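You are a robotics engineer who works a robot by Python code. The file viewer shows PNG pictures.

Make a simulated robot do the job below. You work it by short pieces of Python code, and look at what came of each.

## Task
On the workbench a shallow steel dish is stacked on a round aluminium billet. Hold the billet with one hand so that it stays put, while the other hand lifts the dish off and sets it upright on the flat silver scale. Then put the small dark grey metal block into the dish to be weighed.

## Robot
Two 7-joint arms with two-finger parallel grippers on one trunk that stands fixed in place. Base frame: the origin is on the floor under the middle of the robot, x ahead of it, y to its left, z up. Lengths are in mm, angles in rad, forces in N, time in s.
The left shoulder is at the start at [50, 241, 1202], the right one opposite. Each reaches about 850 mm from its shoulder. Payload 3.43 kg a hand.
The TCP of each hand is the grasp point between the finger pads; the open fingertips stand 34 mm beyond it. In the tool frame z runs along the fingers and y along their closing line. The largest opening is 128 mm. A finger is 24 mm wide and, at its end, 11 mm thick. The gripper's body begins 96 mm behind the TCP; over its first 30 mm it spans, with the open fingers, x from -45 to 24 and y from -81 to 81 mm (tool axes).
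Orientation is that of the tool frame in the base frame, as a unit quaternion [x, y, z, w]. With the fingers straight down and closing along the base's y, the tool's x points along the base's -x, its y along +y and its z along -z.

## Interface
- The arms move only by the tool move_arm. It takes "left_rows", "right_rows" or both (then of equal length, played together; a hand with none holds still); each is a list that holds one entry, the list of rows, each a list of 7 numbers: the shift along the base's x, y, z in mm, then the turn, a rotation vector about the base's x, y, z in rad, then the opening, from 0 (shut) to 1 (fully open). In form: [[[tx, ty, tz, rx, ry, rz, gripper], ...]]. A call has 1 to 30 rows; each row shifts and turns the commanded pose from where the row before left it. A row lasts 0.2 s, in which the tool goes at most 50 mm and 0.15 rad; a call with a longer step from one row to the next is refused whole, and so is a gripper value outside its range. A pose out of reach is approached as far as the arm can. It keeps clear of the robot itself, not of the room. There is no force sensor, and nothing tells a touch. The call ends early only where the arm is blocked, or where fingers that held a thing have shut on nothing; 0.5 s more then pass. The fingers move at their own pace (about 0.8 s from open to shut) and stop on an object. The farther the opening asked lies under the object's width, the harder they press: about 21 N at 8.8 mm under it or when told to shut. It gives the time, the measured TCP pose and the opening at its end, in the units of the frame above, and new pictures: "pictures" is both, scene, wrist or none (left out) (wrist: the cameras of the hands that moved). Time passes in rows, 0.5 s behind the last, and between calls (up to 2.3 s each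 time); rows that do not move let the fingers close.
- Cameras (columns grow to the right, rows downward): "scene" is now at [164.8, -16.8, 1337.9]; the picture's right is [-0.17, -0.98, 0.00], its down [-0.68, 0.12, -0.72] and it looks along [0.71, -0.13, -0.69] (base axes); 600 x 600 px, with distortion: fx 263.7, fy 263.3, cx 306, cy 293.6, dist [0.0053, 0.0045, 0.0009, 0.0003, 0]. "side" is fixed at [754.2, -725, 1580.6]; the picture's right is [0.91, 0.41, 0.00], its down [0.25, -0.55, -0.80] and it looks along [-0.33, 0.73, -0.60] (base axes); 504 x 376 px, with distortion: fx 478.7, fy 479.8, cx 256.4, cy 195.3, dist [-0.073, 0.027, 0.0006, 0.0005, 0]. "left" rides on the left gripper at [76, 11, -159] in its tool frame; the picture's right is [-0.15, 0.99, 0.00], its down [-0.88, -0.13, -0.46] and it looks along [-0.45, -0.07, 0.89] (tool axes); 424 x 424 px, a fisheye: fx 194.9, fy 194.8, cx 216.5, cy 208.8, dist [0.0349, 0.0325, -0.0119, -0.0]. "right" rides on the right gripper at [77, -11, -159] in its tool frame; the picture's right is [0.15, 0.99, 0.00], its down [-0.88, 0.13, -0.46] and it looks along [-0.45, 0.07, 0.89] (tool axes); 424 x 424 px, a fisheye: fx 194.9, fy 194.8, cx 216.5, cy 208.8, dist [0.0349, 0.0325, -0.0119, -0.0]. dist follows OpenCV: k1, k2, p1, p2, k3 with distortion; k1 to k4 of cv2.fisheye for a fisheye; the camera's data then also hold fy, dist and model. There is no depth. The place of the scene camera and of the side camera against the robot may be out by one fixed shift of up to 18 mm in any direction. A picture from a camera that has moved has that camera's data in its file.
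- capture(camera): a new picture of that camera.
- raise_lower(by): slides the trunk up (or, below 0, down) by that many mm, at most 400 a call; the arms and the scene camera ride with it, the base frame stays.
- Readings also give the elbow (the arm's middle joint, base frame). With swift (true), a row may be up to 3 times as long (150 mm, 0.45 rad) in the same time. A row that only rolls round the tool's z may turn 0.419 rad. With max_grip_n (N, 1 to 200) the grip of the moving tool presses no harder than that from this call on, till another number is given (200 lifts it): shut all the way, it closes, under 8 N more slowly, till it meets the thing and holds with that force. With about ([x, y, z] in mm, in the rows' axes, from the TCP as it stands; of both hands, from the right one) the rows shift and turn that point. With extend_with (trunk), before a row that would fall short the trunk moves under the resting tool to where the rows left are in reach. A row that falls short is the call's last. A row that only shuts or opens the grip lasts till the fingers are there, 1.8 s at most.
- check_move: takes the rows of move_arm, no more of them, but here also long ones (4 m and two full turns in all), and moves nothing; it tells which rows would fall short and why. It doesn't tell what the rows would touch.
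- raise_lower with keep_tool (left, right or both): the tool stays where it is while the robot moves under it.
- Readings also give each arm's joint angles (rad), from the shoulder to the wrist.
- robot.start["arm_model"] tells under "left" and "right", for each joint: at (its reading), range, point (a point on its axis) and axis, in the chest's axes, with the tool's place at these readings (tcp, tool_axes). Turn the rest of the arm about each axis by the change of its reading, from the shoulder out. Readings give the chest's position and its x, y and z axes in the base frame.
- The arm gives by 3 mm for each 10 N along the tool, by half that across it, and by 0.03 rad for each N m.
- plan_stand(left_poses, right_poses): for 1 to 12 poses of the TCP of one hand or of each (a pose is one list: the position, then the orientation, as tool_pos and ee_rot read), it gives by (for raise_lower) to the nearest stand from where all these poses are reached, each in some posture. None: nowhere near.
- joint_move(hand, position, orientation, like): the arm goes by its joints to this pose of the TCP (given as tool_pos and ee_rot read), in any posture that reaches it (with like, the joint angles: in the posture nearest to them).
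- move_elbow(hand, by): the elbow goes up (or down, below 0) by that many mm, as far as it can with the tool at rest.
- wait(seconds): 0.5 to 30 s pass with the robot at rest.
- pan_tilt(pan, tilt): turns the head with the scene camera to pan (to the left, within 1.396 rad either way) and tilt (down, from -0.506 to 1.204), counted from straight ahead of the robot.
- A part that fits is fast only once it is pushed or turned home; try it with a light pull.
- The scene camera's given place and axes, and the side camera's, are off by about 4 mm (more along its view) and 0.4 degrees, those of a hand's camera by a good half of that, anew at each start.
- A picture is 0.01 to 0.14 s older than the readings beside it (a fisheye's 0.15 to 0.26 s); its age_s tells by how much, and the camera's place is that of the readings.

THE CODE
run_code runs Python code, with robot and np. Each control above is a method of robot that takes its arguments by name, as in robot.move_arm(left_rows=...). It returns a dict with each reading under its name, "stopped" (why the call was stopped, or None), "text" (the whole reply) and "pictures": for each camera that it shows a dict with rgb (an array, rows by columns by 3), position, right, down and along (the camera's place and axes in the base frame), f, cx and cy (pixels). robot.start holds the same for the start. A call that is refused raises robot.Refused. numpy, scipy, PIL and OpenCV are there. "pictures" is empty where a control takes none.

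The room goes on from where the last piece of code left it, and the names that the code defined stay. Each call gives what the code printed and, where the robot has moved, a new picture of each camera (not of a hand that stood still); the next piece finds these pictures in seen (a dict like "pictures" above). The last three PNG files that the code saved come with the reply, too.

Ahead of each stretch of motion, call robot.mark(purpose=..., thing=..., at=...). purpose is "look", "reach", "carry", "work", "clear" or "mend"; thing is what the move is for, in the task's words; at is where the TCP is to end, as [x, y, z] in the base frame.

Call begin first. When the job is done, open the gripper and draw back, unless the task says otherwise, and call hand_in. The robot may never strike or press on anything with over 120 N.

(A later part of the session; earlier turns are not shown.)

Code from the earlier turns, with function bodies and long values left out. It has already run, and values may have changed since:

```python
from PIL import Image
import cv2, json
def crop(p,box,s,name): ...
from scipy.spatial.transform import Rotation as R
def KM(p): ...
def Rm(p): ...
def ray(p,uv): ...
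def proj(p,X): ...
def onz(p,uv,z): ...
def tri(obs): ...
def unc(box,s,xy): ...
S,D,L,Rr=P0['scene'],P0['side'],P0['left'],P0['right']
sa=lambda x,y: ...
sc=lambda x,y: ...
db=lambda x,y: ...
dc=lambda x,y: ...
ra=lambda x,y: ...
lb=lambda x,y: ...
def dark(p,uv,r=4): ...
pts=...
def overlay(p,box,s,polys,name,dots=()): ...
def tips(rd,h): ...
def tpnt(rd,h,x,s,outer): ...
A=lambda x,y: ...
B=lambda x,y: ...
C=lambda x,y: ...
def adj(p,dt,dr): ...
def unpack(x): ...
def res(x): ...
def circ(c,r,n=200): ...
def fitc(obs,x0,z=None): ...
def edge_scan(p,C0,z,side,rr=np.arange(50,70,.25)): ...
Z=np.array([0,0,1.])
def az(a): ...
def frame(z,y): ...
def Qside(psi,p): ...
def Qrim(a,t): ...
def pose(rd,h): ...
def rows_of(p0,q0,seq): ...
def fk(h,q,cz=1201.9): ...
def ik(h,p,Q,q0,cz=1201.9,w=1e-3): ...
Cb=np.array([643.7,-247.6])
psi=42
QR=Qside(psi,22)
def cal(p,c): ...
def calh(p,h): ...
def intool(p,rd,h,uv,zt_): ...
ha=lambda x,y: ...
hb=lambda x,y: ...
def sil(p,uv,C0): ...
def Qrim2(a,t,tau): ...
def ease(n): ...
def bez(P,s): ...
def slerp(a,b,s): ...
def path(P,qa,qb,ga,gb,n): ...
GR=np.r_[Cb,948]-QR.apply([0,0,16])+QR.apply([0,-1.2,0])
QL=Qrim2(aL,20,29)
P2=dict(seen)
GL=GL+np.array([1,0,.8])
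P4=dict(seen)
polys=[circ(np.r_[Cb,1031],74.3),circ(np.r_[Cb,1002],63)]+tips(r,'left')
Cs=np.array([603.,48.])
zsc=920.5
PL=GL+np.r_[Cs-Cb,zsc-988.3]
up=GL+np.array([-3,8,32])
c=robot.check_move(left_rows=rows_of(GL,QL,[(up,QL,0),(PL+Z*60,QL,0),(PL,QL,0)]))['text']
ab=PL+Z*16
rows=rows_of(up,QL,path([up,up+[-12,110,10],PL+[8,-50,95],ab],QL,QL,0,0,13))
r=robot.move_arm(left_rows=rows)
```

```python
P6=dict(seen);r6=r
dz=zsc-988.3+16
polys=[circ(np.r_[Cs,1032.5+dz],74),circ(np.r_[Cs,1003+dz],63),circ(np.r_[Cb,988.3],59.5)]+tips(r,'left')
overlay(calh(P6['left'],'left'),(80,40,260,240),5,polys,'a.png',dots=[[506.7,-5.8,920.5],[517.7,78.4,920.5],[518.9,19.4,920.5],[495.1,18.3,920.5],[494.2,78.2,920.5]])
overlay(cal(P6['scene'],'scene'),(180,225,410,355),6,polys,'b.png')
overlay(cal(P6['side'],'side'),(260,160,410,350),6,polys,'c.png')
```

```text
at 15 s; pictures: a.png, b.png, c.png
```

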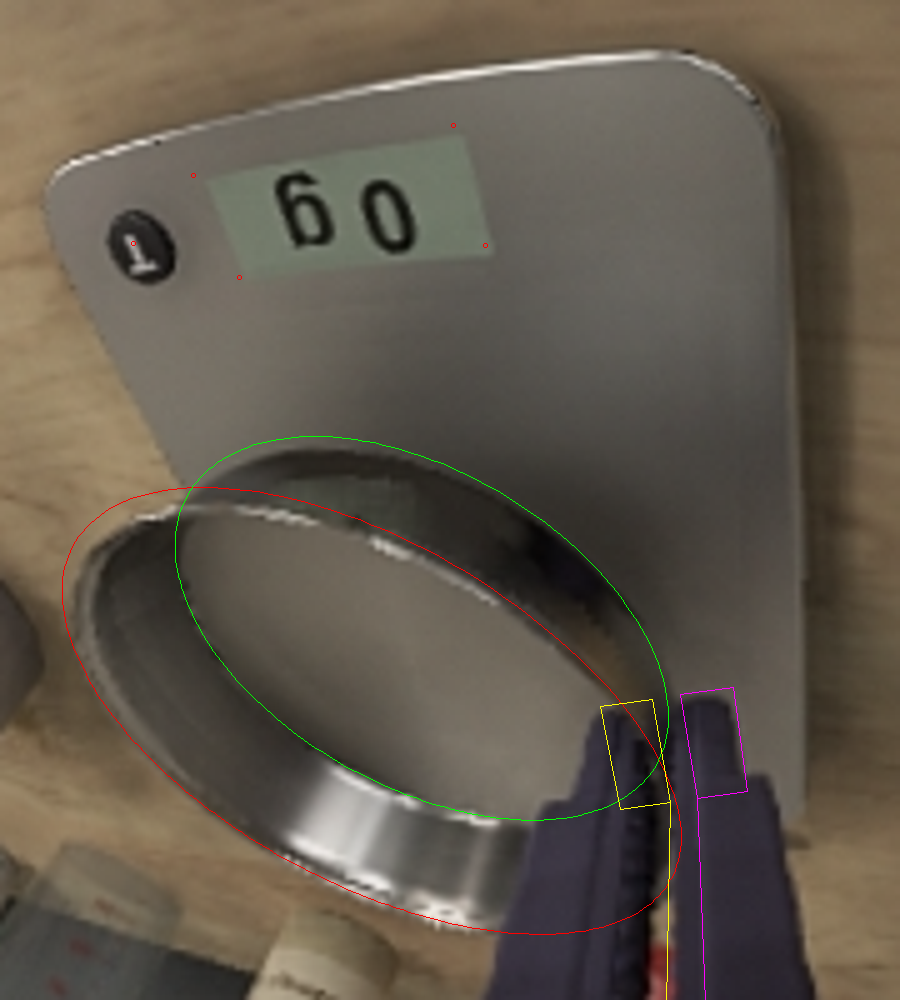

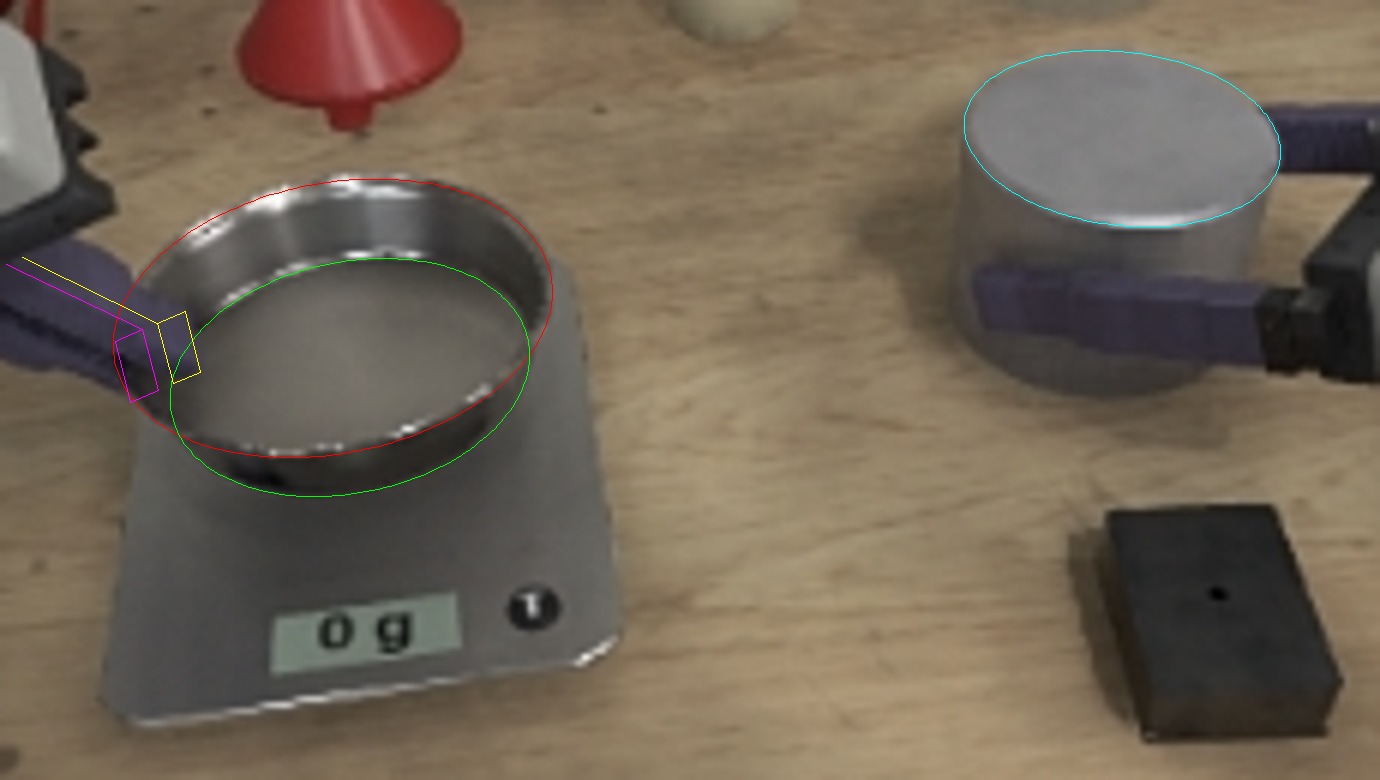

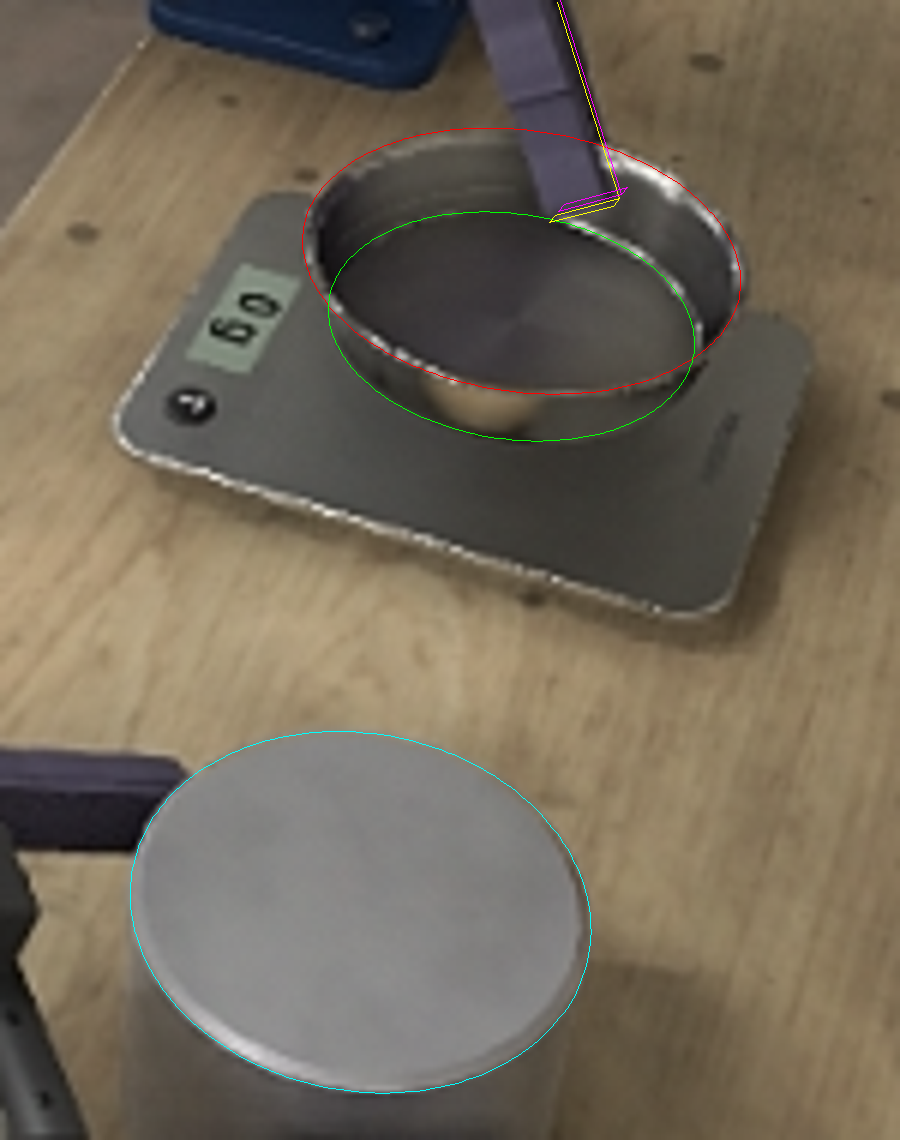

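```python
PL2=PL+[0,-1,-1.0]
r=robot.move_arm(left_rows=rows_of(ab,QL,[(ab+(PL2-ab)*s,QL,0) for s in(.35,.68,.9,1)]));print(PL2,r['text'])
p=robot.capture(camera='scene')['pictures']['scene'];crop(p,(180,240,300,360),7,'a.png')
```

```text
[596.873 121.977 969.862] t: 16.7
left_tool_pos: [598.0, 122.5, 970.1]
left_ee_rot: [-0.051, 0.953, -0.165, 0.247]
left_gripper_width: 6.0
left_joint angles: [1.81, 0.651, -2.019, 1.688, -1.778, 0.728, -1.855]
left_elbow: [303.7, 412.7, 1256.9]
right_tool_pos: [633.9, -259.4, 953.8]
right_ee_rot: [-0.297, 0.775, 0.199, 0.521]
right_gripper_width: 119.7
right_joint angles: [0.497, 0.764, -0.38, 1.473, 1.606, -0.749, -0.822]
right_elbow: [174.2, -453.7, 1009.0]
left joints allow a turn about the tool's z of: [1.047, -5.061]
trunk travel left (down, up): [-373.0, 28.0]
chest position: [-1.0, 0.1, 1202.0]
chest axes: [[1.0, 0.0, -0.0002], [0.0, 1.0, 0.0], [0.0002, 0.0, 1.0]]
head pan, tilt: [-0.175, 0.763]
at 17 s; pictures: scene, left, side, a.png
```

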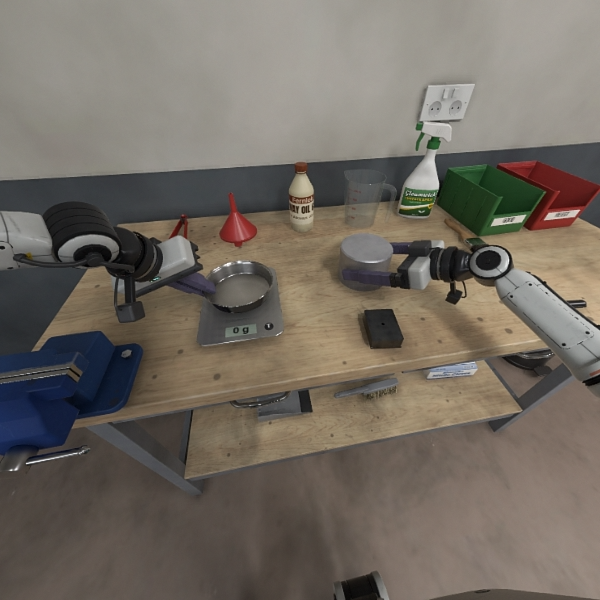

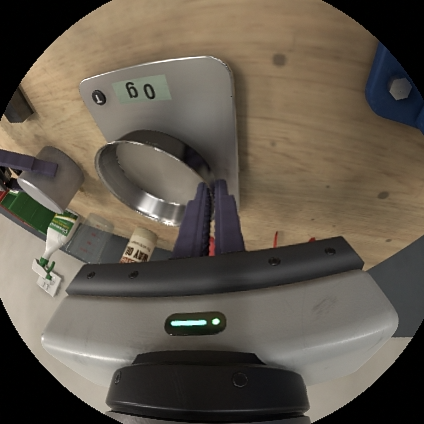

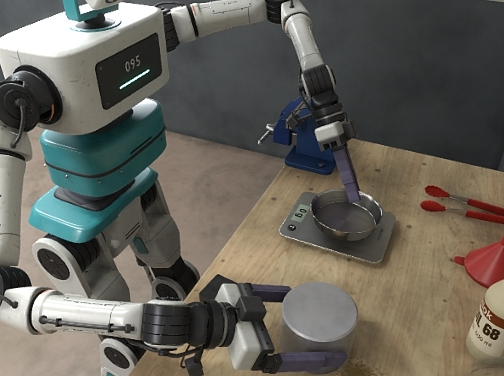

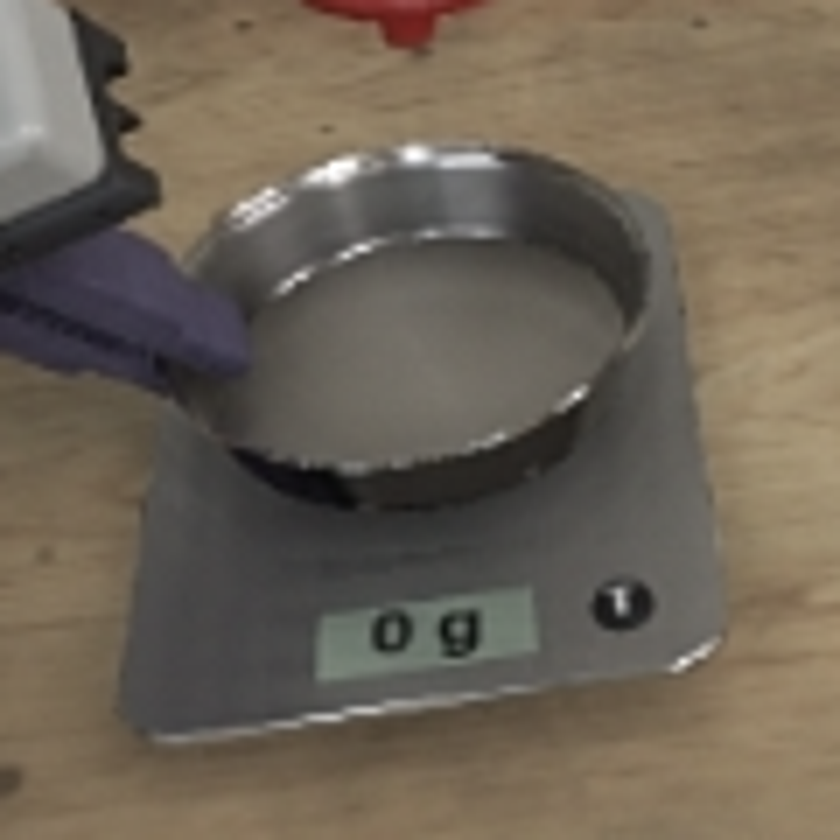

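```python
P7=dict(seen);r7=r
pr=robot.capture(camera='right')['pictures']['right']
crop(pr,(270,150,390,220),10,'a.png')
dz=zsc-988.3
overlay(calh(pr,'right'),(270,150,390,220),10,[circ(np.r_[Cs,1030+dz],74),circ(np.r_[Cs,zsc],44),[[697,130,zsc],[697,-35,zsc],[480,-35,zsc],[480,131,zsc]]],'b.png')
d=np.abs(P7['left']['rgb'].astype(int)-P6['left']['rgb']).astype(np.uint8)
a=np.concatenate([P6['left']['rgb'][120:235,85:240],P7['left']['rgb'][120:235,85:240],d[120:235,85:240]],1)
Image.fromarray(a).resize((a.shape[1]*3,a.shape[0]*3),Image.BICUBIC).save('c.png')
```

```text
at 17 s; pictures: a.png, b.png, c.png
```

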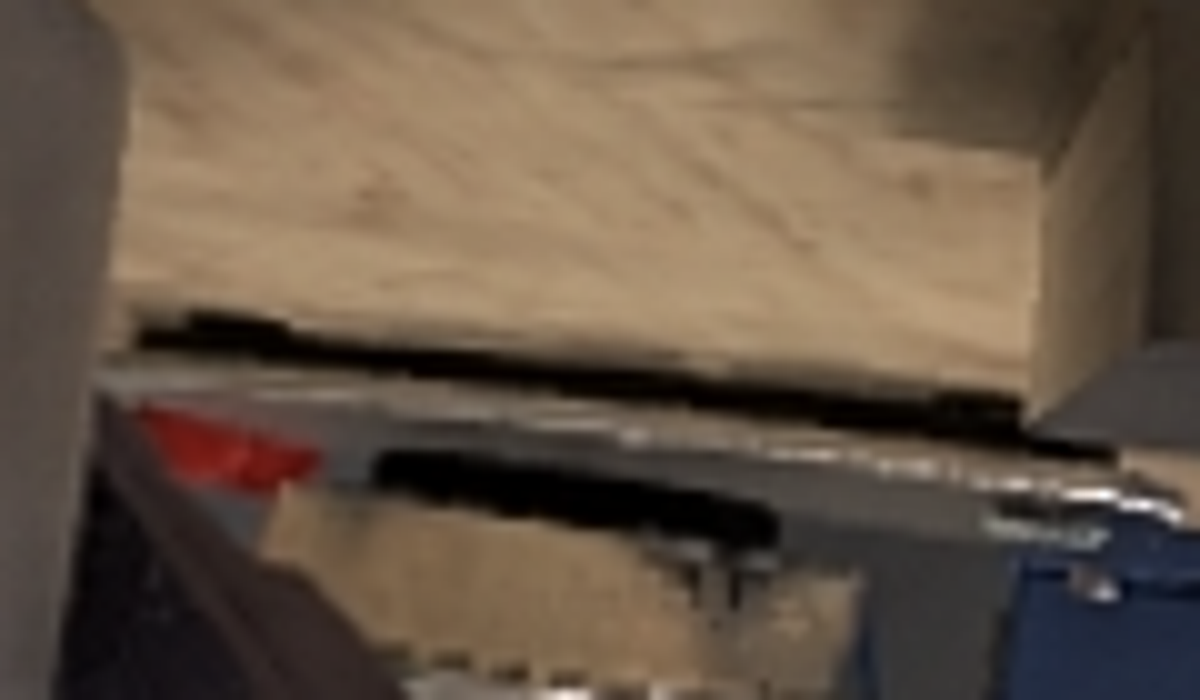

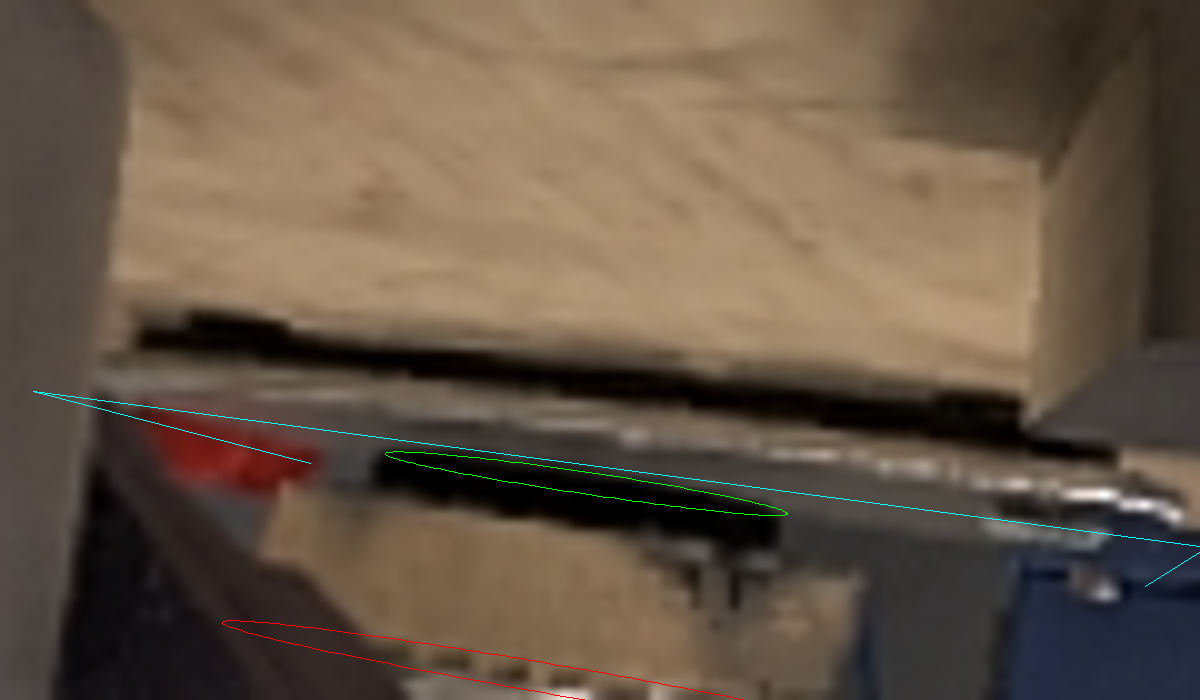

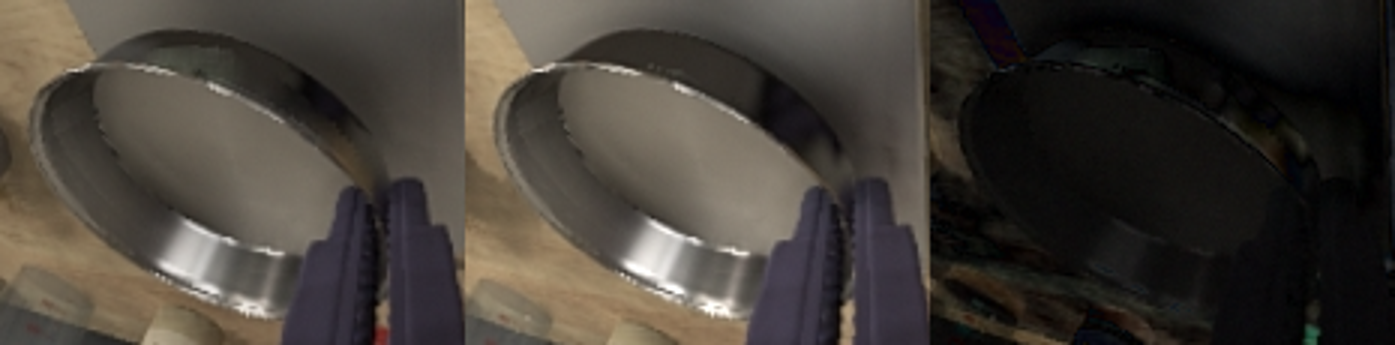

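```python
r=robot.move_arm(left_rows=[[[0,0,-2.0,0,0,0,0]]]);PL3=PL2-2*Z;print(r['left_tool_pos'],r['left_ee_rot'],r['left_gripper_width'],r['stopped'])
pr2=robot.capture(camera='right')['pictures']['right'];pl2=robot.capture(camera='left')['pictures']['left']
def dense(P,n=30):
    P=np.array(P,float);return np.concatenate([np.linspace(a,b,n) for a,b in zip(P,P[1:])])
overlay(calh(pr2,'right'),(270,150,390,220),10,[circ(np.r_[Cs,1030+dz],74),circ(np.r_[Cs,zsc],44),dense([[697,130,zsc],[697,-35,zsc],[480,-35,zsc],[480,131,zsc]])],'b.png')
d=np.abs(P7['left']['rgb'].astype(int)-pl2['rgb']).astype(np.uint8)
a=np.concatenate([x[50:235,75:245] for x in(P7['left']['rgb'],pl2['rgb'],d)],1)
Image.fromarray(a).resize((a.shape[1]*3,a.shape[0]*3),Image.BICUBIC).save('c.png')
```

```text
[596.6, 122.6, 969.4] [-0.051, 0.953, -0.165, 0.247] 6.0 None
at 17 s; pictures: scene, side, b.png, c.png
```

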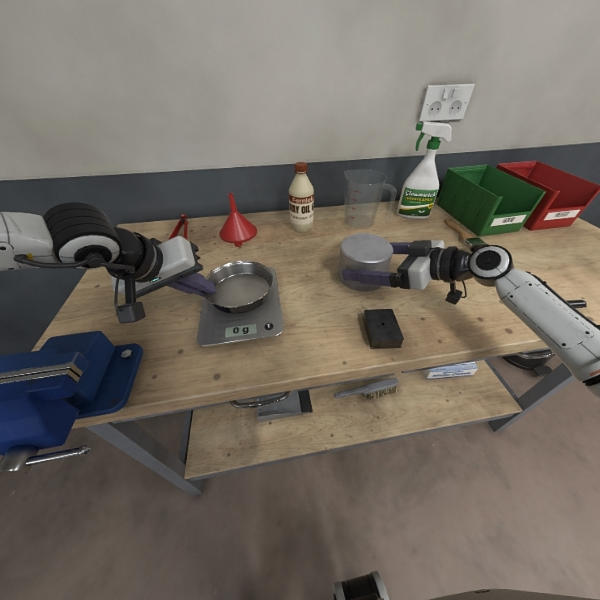

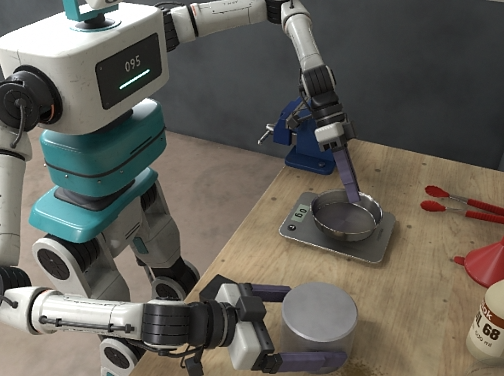

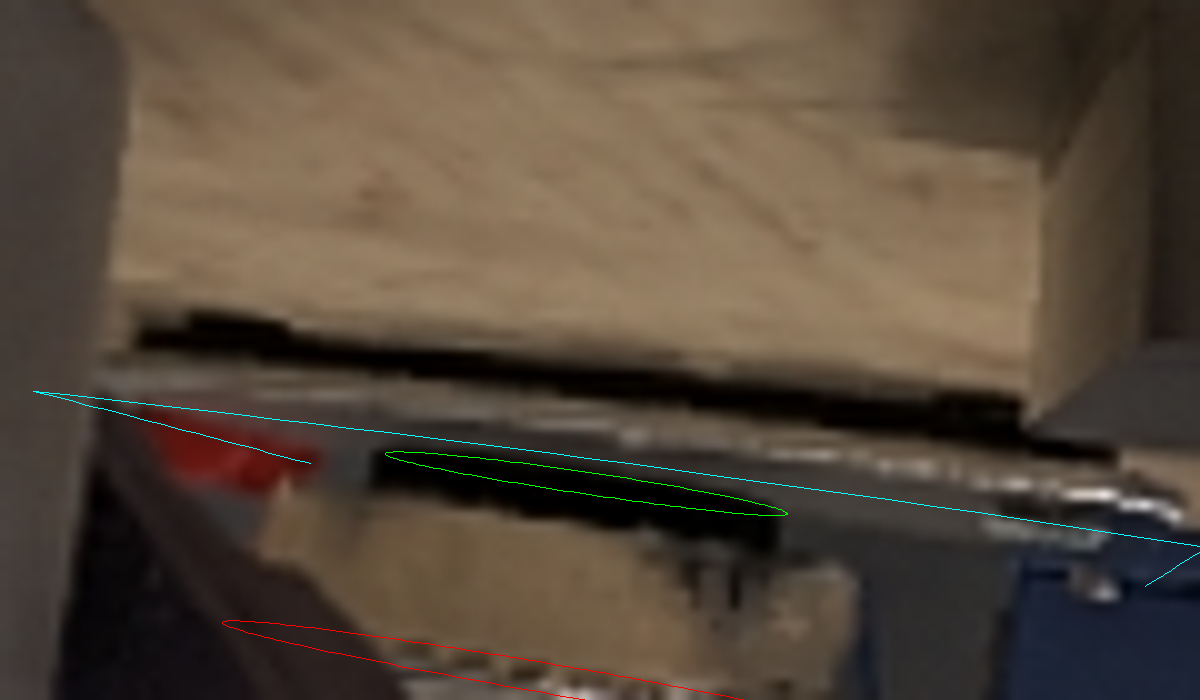

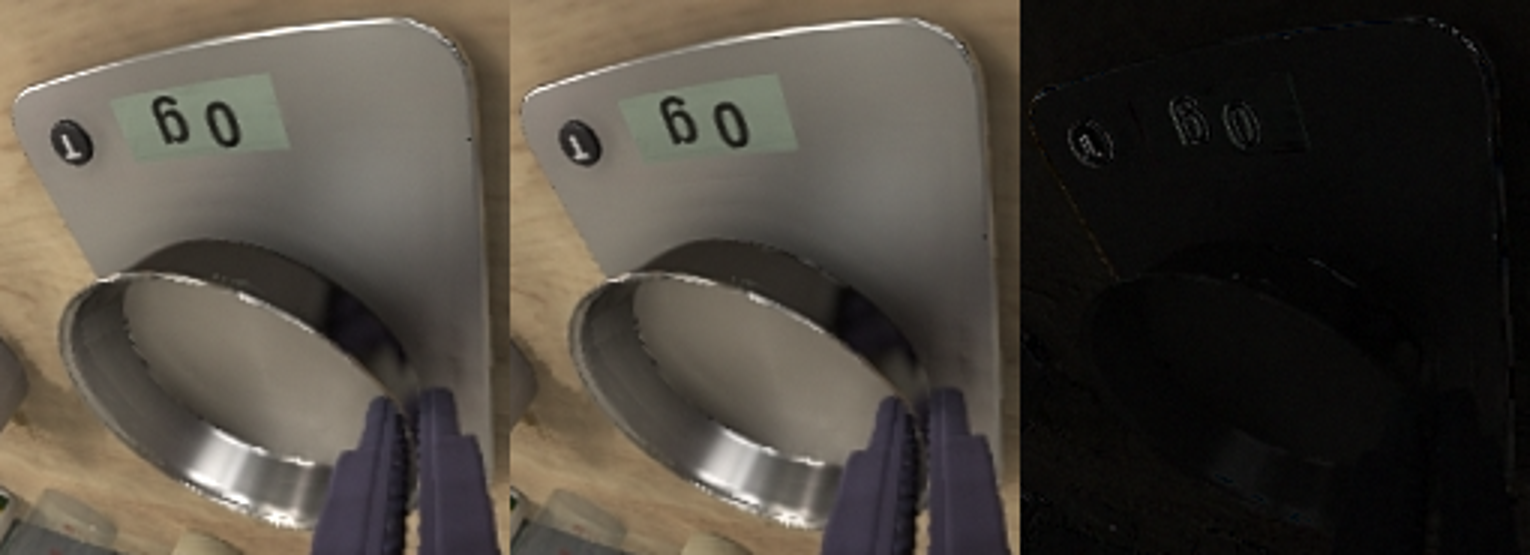

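```python
def blob(p,uv,r):
    g=p['rgb'].astype(float).mean(2);u,v=int(round(uv[0])),int(round(uv[1]))
    w=cv2.resize(g[v-r:v+r+1,u-r:u+r+1],None,fx=8,fy=8,interpolation=cv2.INTER_CUBIC)
    m=(w<(np.median(np.r_[w[0],w[-1]])+np.percentile(w,5))/2).astype(np.uint8)
    c=max(cv2.findContours(m,cv2.RETR_EXTERNAL,cv2.CHAIN_APPROX_NONE)[0],key=cv2.contourArea);M=cv2.moments(cv2.convexHull(c))
    return unc((u-r,v-r),8,(M['m10']/M['m00'],M['m01']/M['m00']))
for nm,f in(('raw',lambda p:p),('cal',lambda p:calh(p,'left'))):
    print(nm,tri([(f(L),pts['btn']['left']),(f(P2['left']),blob(P2['left'],(372,58),11)),(f(P6['left']),blob(P6['left'],(108,89),11)),(f(P7['left']),blob(P7['left'],(99,98),11))]))
print(blob(P6['left'],(108,89),11),blob(P7['left'],(99,98),11),blob(pl2,(99,98),11))
g=cv2.resize(pr2['rgb'][175:225,275:395],None,fx=10,fy=10,interpolation=cv2.INTER_CUBIC)
g=cv2.warpAffine(g,cv2.getRotationMatrix2D((600,250),187.5,1),(1200,500));Image.fromarray(np.clip(g*2.2,0,255).astype(np.uint8)).resize((1200,1000)).save('a.png')
print(proj(calh(pr2,'right'),[506.7,-5.8,920.5]),proj(pr2,[506.7,-5.8,920.5]),pr2['position'])
```

```text
raw (array([507.3, -10.9, 917.3]), [[0.5, 0.7], [-0.7, -1.2], [0.1, -1.0], [-0.5, 0.1]])
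cal (array([508.2,  -5.8, 918.2]), [[0.4, 0.2], [-0.7, -0.7], [0.1, -0.6], [-0.5, 0.6]])
[108.025  89.085] [98.661 97.103] [98.097 97.339]
[373.651 202.892] [375.889 203.988] [ 510.5 -385.   943.5]
at 17 s; pictures: a.png
```

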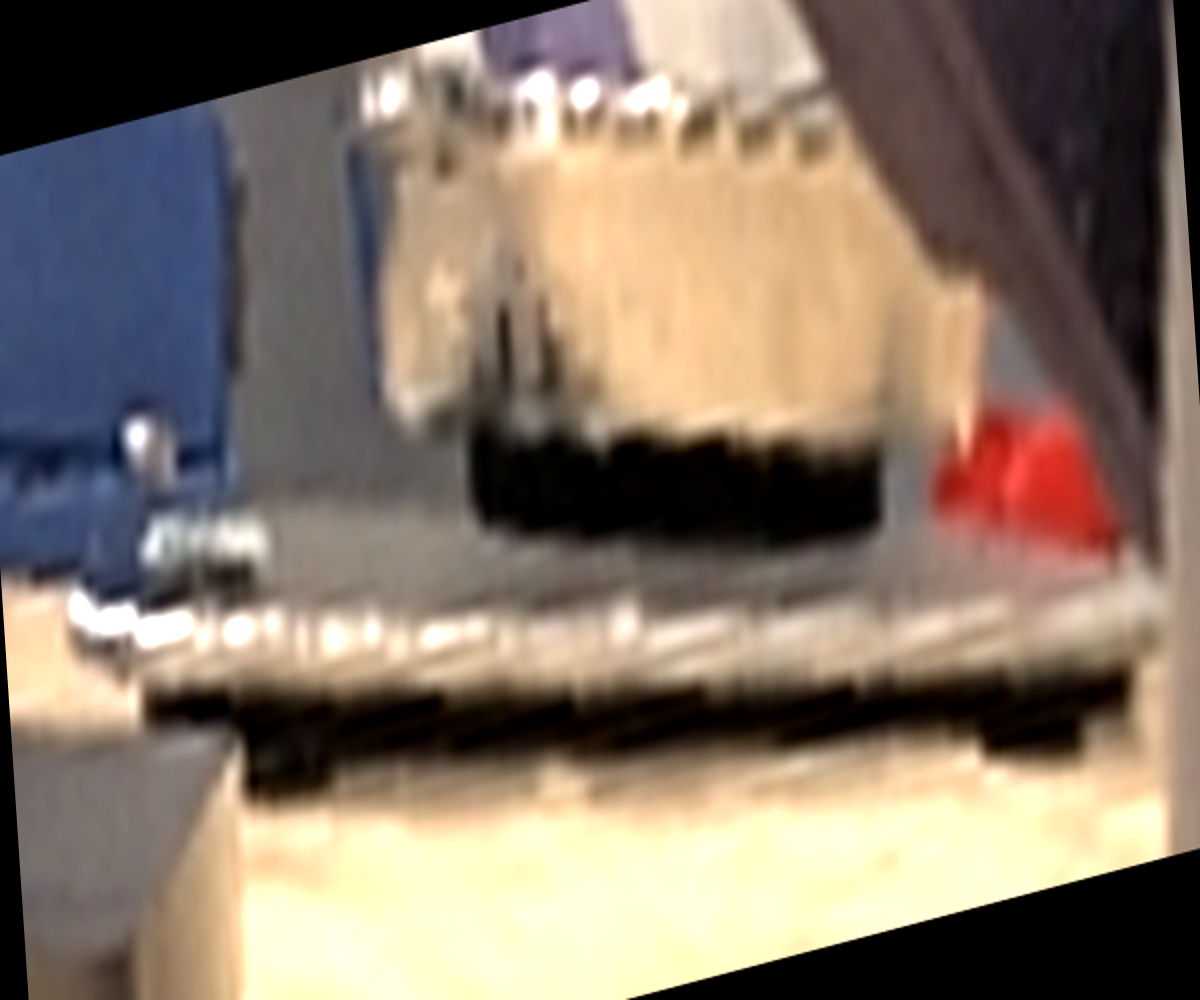

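```python
outL=np.array([505.,225,1105])
seq=[(PL3,QL,.18)]+path([PL3,PL3-QL.apply([0,0,90]),outL],QL,QL,.2,.2,8)
seq[0]=(PL3,QL,.2)
rows=rows_of(PL3,QL,seq);c=robot.check_move(left_rows=rows)['text'];print(c);assert c.startswith('every')
robot.mark(purpose='clear',thing='shallow steel dish',at=outL.tolist())
r=robot.move_arm(left_rows=rows);print(r['text'])
```

```text
every row is in reach
t: 19.7
left_tool_pos: [504.5, 225.7, 1106.0]
left_ee_rot: [-0.051, 0.953, -0.166, 0.248]
left_gripper_width: 25.1
left_joint angles: [2.155, 1.115, -1.93, 2.032, -1.496, 1.047, -2.103]
left_elbow: [182.4, 513.0, 1279.7]
right_tool_pos: [633.8, -259.4, 953.8]
right_ee_rot: [-0.297, 0.774, 0.2, 0.522]
right_gripper_width: 119.7
right_joint angles: [0.497, 0.764, -0.382, 1.473, 1.606, -0.749, -0.822]
right_elbow: [174.2, -453.7, 1009.0]
left joints allow a turn about the tool's z of: [0.873, -5.061]
trunk travel left (down, up): [-373.0, 28.0]
chest position: [-1.3, 0.2, 1201.7]
chest axes: [[1.0, 0.0, 0.0001], [0.0, 1.0, -0.0001], [-0.0001, 0.0001, 1.0]]
head pan, tilt: [-0.175, 0.763]
at 20 s; pictures: scene, left, side
```

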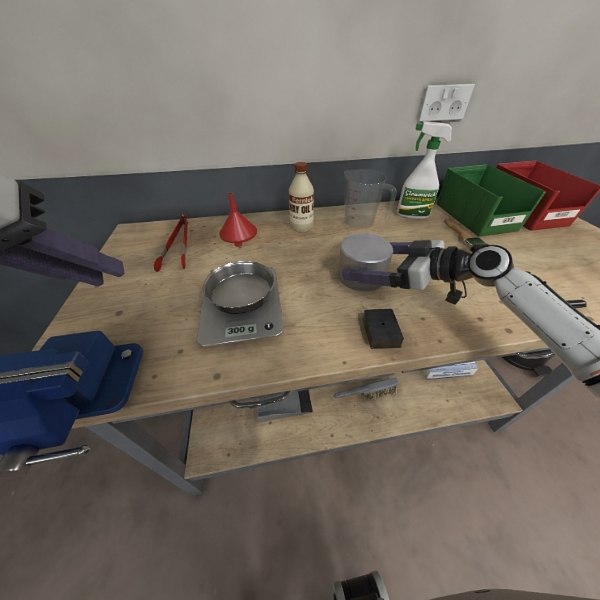

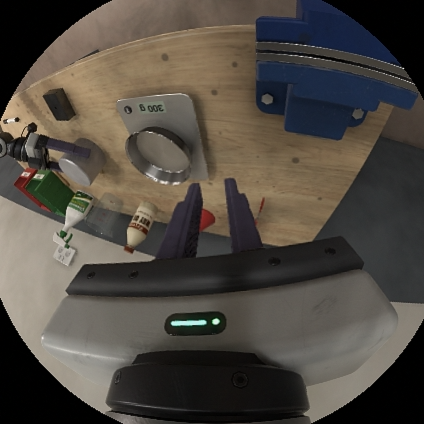

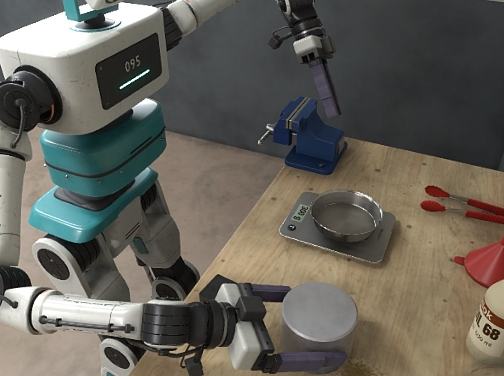

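```python
P8=dict(seen);r8=r
dz=zsc-988.3
Cs2=np.array([604.,47.])
polys=[circ(np.r_[Cs2,1031+dz],74),circ(np.r_[Cs2,1002+dz],63)]
overlay(cal(P8['scene'],'scene'),(180,240,300,360),7,polys,'a.png')
overlay(cal(P8['side'],'side'),(270,175,410,275),7,polys,'b.png')
Bc=np.array([466.5,-228.,918.5]);yawB=-8.2
QB=Qside(yawB,74);zB=QB.apply([0,0,1])
GB=Bc+zB*((918.5-908.5)/-zB[2]-34);preB=GB+Z*62+az(yawB)*-6
offR=GR-az(psi)*62+Z*50;Qo=Qside(psi,29)
s1=[(GR,QR,1)]+path([GR,offR],QR,Qo,1,1,4)
s2=path([offR,offR+[-70,-5,45],preB+[10,-25,50],preB],Qo,QB,1,.68,12)
s3=path([preB,GB],QB,QB,.68,.68,4)
yawD=22;Ry=R.from_rotvec(Z*np.radians(yawD-yawB));QD=Ry*QB
GD=np.r_[Cs2,918.5+31]+Ry.apply(GB-Bc);abD=GD+Z*40
s4=path([GB,GB+Z*130,GD+Z*120,abD],QB,QD,0,0,14)+path([abD,GD],QD,QD,0,0,3)
print(GB,GD)
for p,q,g in s1+s2:
    w=g*64;F=p+q.apply([[x,s*y,z] for x in(-12,12) for s in(-1,1) for y in(w,w+14) for z in np.arange(-96,35,10)]+[[101,-11,-172]])
    d=np.maximum(np.hypot(*(F[:,:2]-Cb).T)-59.7,F[:,2]-989);print(p.round(),d.min().round(1),F[:,2].min().round())
print(np.linalg.norm(np.array(rows_of(GR,QR,s1+s2)[0])[:,3:6],axis=1).max())
print(robot.check_move(right_rows=rows_of(GR,QR,s1+s2+s3))['text'])
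print(robot.check_move(right_rows=rows_of(GR,QR,s1[-1:]+s2[1::2]+s3[-1:]+s4))['text'])
q=np.array(r['right_joint angles'])
for p,Q,g in s1+s2+s3+s4:
    q,e=ik('right',p,Q,q)
    if np.allclose(p,GB) or np.allclose(p,preB) or np.allclose(p,GD):print(q.round(2),e,fk('right',q)[2][3].round())
```

```text
[ 460.062 -227.072  941.183] [597.969  44.563 972.183]
[ 633. -258.  954.] 3.2 925.0
[ 625. -266.  963.] 3.1 938.0
[ 610. -279.  979.] 3.9 954.0
[ 596. -292.  995.] 9.9 969.0
[ 587. -300. 1004.] 15.5 977.0
[ 580. -300. 1009.] 18.3 980.0
[ 567. -300. 1016.] 21.1 985.0
[ 551. -297. 1024.] 26.8 990.0
[ 534. -292. 1032.] 36.0 995.0
[ 515. -284. 1037.] 48.0 999.0
[ 498. -274. 1039.] 61.9 999.0
[ 484. -263. 1038.] 76.1 997.0
[ 472. -252. 1033.] 89.3 993.0
[ 464. -242. 1025.] 100.4 986.0
[ 458. -234. 1016.] 108.7 978.0
[ 455. -229. 1008.] 113.0 972.0
[ 454. -226. 1003.] 114.2 967.0
0.1318375656122845
every row is in reach
every row is in reach
[ 0.98  0.74 -0.75  2.09  1.06 -2.    1.11] 1.0229172523263389e-07 [ 255. -441. 1081.]
[ 0.85  0.77 -0.81  2.06  0.94 -1.84  1.08] 4.3930522942741904e-08 [ 234. -447. 1059.]
[ 1.39 -0.02 -1.25  1.01  1.09 -1.51  0.58] 2.7156596355669492e-08 [ 356. -215. 1154.]
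at 20 s; pictures: scene, side, a.png, b.png
```

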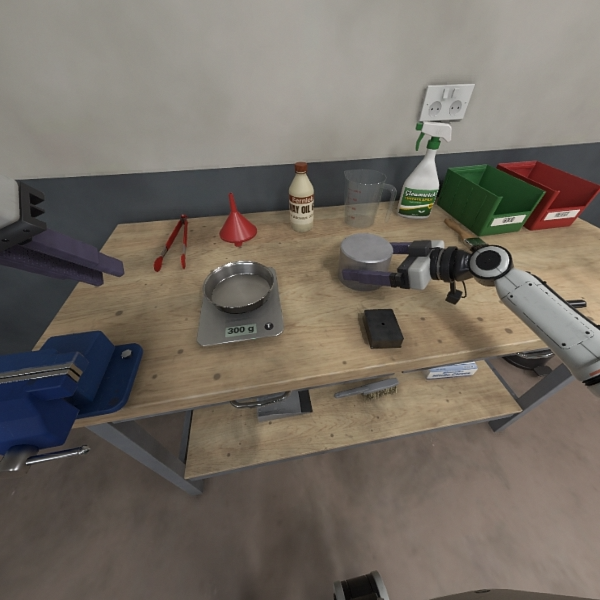

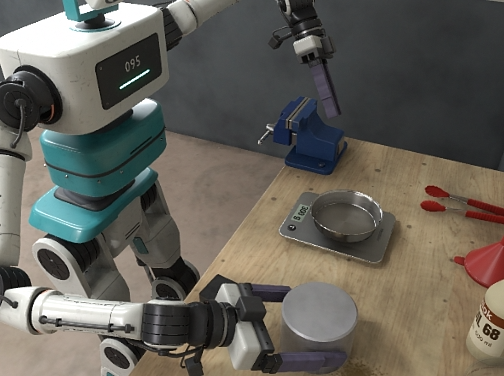

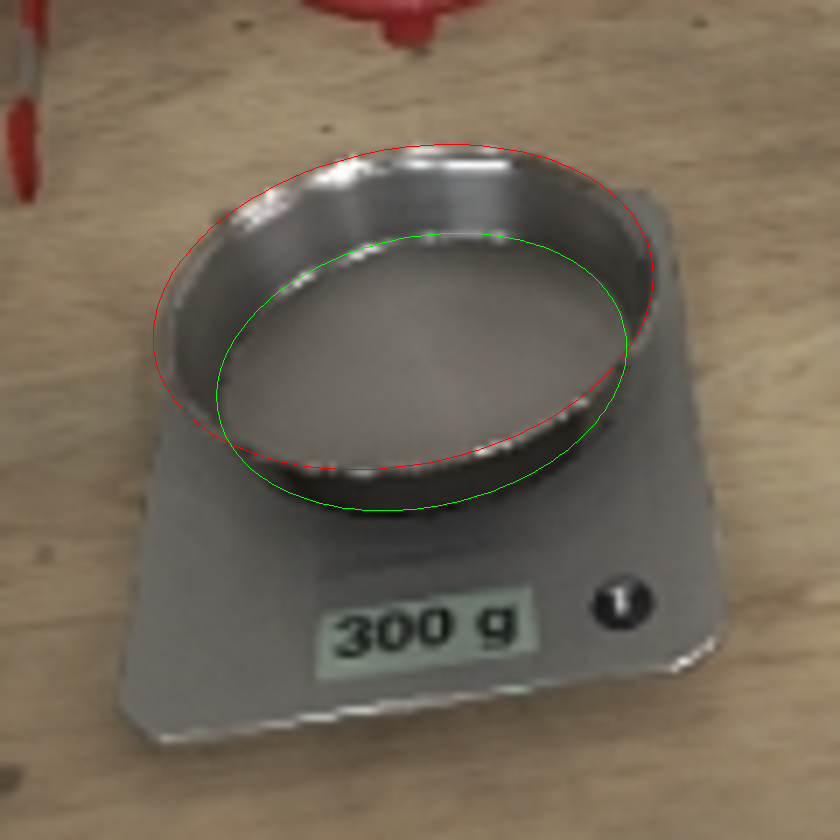

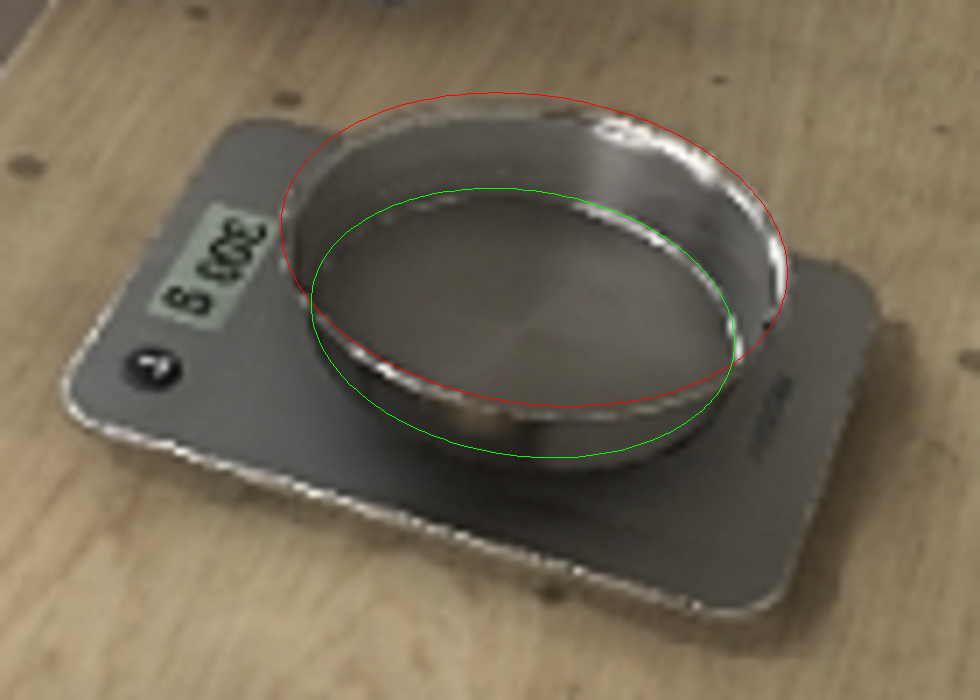

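```python
Cs2=np.array([605.,45.])
robot.mark(purpose='clear',thing='round aluminium billet',at=offR.round(1).tolist())
r=robot.move_arm(right_rows=rows_of(GR,QR,s1));print(r['right_tool_pos'],r['right_gripper_width'],r['stopped'])
assert r['stopped'] is None and np.linalg.norm(pose(r,'right')[0]-offR)<5
s2=path([offR,offR+[-60,0,25],preB+[15,-20,35],preB],Qo,QB,1,.68,12)
robot.mark(purpose='reach',thing='small dark grey metal block',at=GB.round(1).tolist())
r=robot.move_arm(right_rows=rows_of(offR,Qo,s2));print(preB,QB.as_quat(),r['text'])
```

```text
[588.2, -301.6, 1005.1] 127.9 None
[ 454.124 -226.217 1003.183] [ 0.071  0.988 -0.01   0.139] t: 24.3
left_tool_pos: [504.9, 225.6, 1106.3]
left_ee_rot: [-0.05, 0.953, -0.165, 0.248]
left_gripper_width: 25.1
left_joint angles: [2.157, 1.112, -1.93, 2.03, -1.494, 1.051, -2.101]
left_elbow: [184.1, 513.7, 1278.5]
right_tool_pos: [452.9, -225.5, 1003.5]
right_ee_rot: [0.071, 0.988, -0.012, 0.14]
right_gripper_width: 88.0
right_joint angles: [1.122, 0.831, -0.932, 2.091, 1.159, -1.88, 1.183]
right_elbow: [255.7, -459.9, 1113.2]
right joints allow a turn about the tool's z of: [1.745, -4.189]
trunk travel left (down, up): [-373.0, 28.0]
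chest position: [-0.8, -0.5, 1200.5]
chest axes: [[1.0, 0.0, 0.0001], [0.0, 1.0, -0.0001], [-0.0001, 0.0001, 1.0]]
head pan, tilt: [-0.175, 0.763]
at 24 s; pictures: scene, right, side
```

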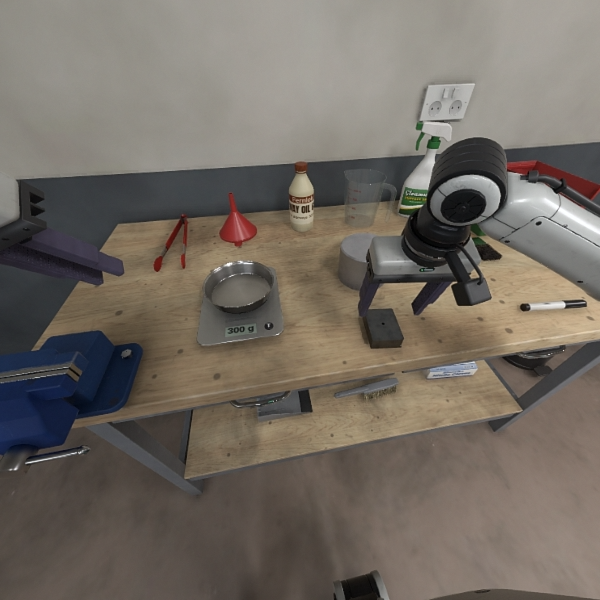

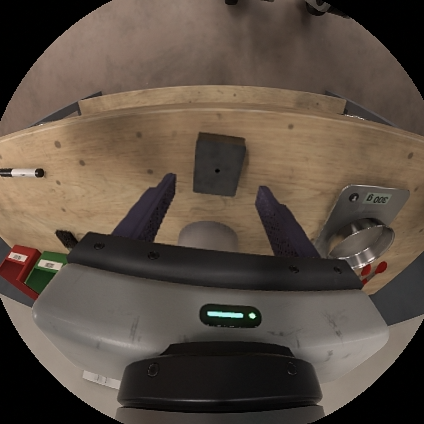

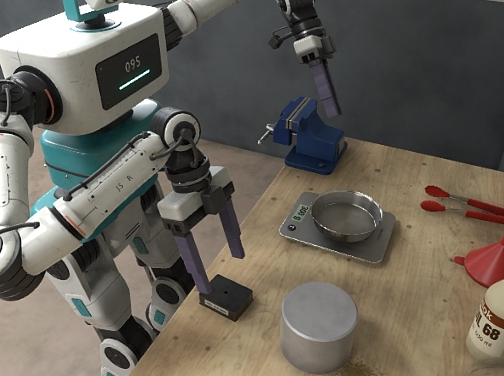

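```python
P9=dict(seen);r9=r
Hc=calh(P9['right'],'right')
top=np.r_[Bc[:2],927.2]+R.from_rotvec(Z*np.radians(yawB)).apply([[38,29.5,0],[38,-29.5,0],[-38,-29.5,0],[-38,29.5,0],[38,29.5,0]])
overlay(Hc,(150,115,290,225),8,[top,top-25.5*Z]+tips(r,'right'),'a.png')
h=dark(Hc,(217,171),4);print(onz(Hc,h,927.2),onz(P9['right'],h,927.2))
```

```text
[ 466.761 -228.062  927.2  ] [ 466.26 -230.97  927.2 ]
at 24 s; pictures: a.png
```

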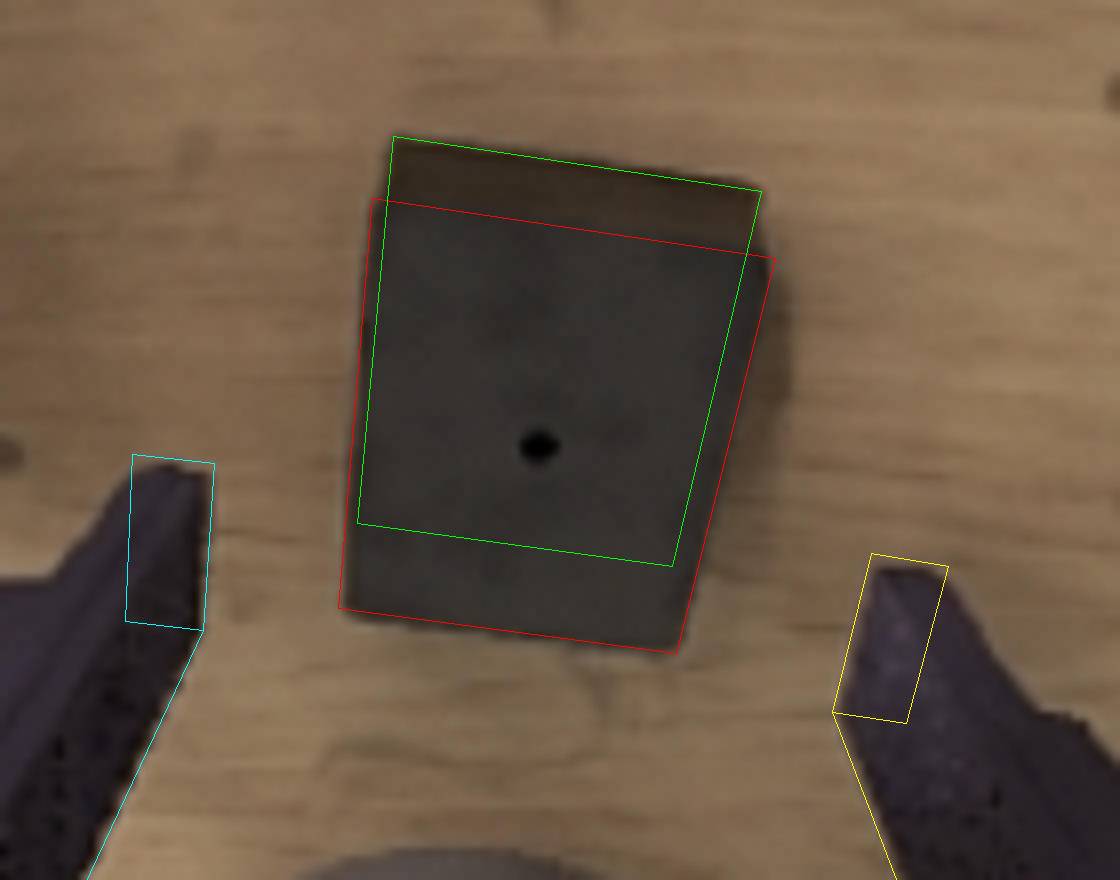

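```python
GB2=GB+[.7,-.7,0]
r=robot.move_arm(right_rows=rows_of(preB,QB,path([preB,GB2],QB,QB,.68,.62,5)+[(GB2,QB,0)]));print(GB,r['text'])
```

```text
[ 460.062 -227.072  941.183] t: 26.9
left_tool_pos: [504.8, 225.5, 1106.0]
left_ee_rot: [-0.051, 0.953, -0.165, 0.248]
left_gripper_width: 25.1
left_joint angles: [2.155, 1.112, -1.93, 2.03, -1.494, 1.051, -2.101]
left_elbow: [181.9, 513.4, 1281.2]
right_tool_pos: [459.8, -227.9, 941.3]
right_ee_rot: [0.072, 0.987, -0.01, 0.14]
right_gripper_width: 60.3
right_joint angles: [1.019, 0.86, -1.021, 2.063, 1.044, -1.723, 1.162]
right_elbow: [239.0, -464.7, 1096.5]
right joints allow a turn about the tool's z of: [2.094, -4.189]
trunk travel left (down, up): [-373.0, 28.0]
chest position: [-0.8, -0.6, 1200.4]
chest axes: [[1.0, 0.0, 0.0], [0.0, 1.0, 0.0], [0.0, 0.0, 1.0]]
head pan, tilt: [-0.175, 0.763]
at 27 s; pictures: scene, right, side
```

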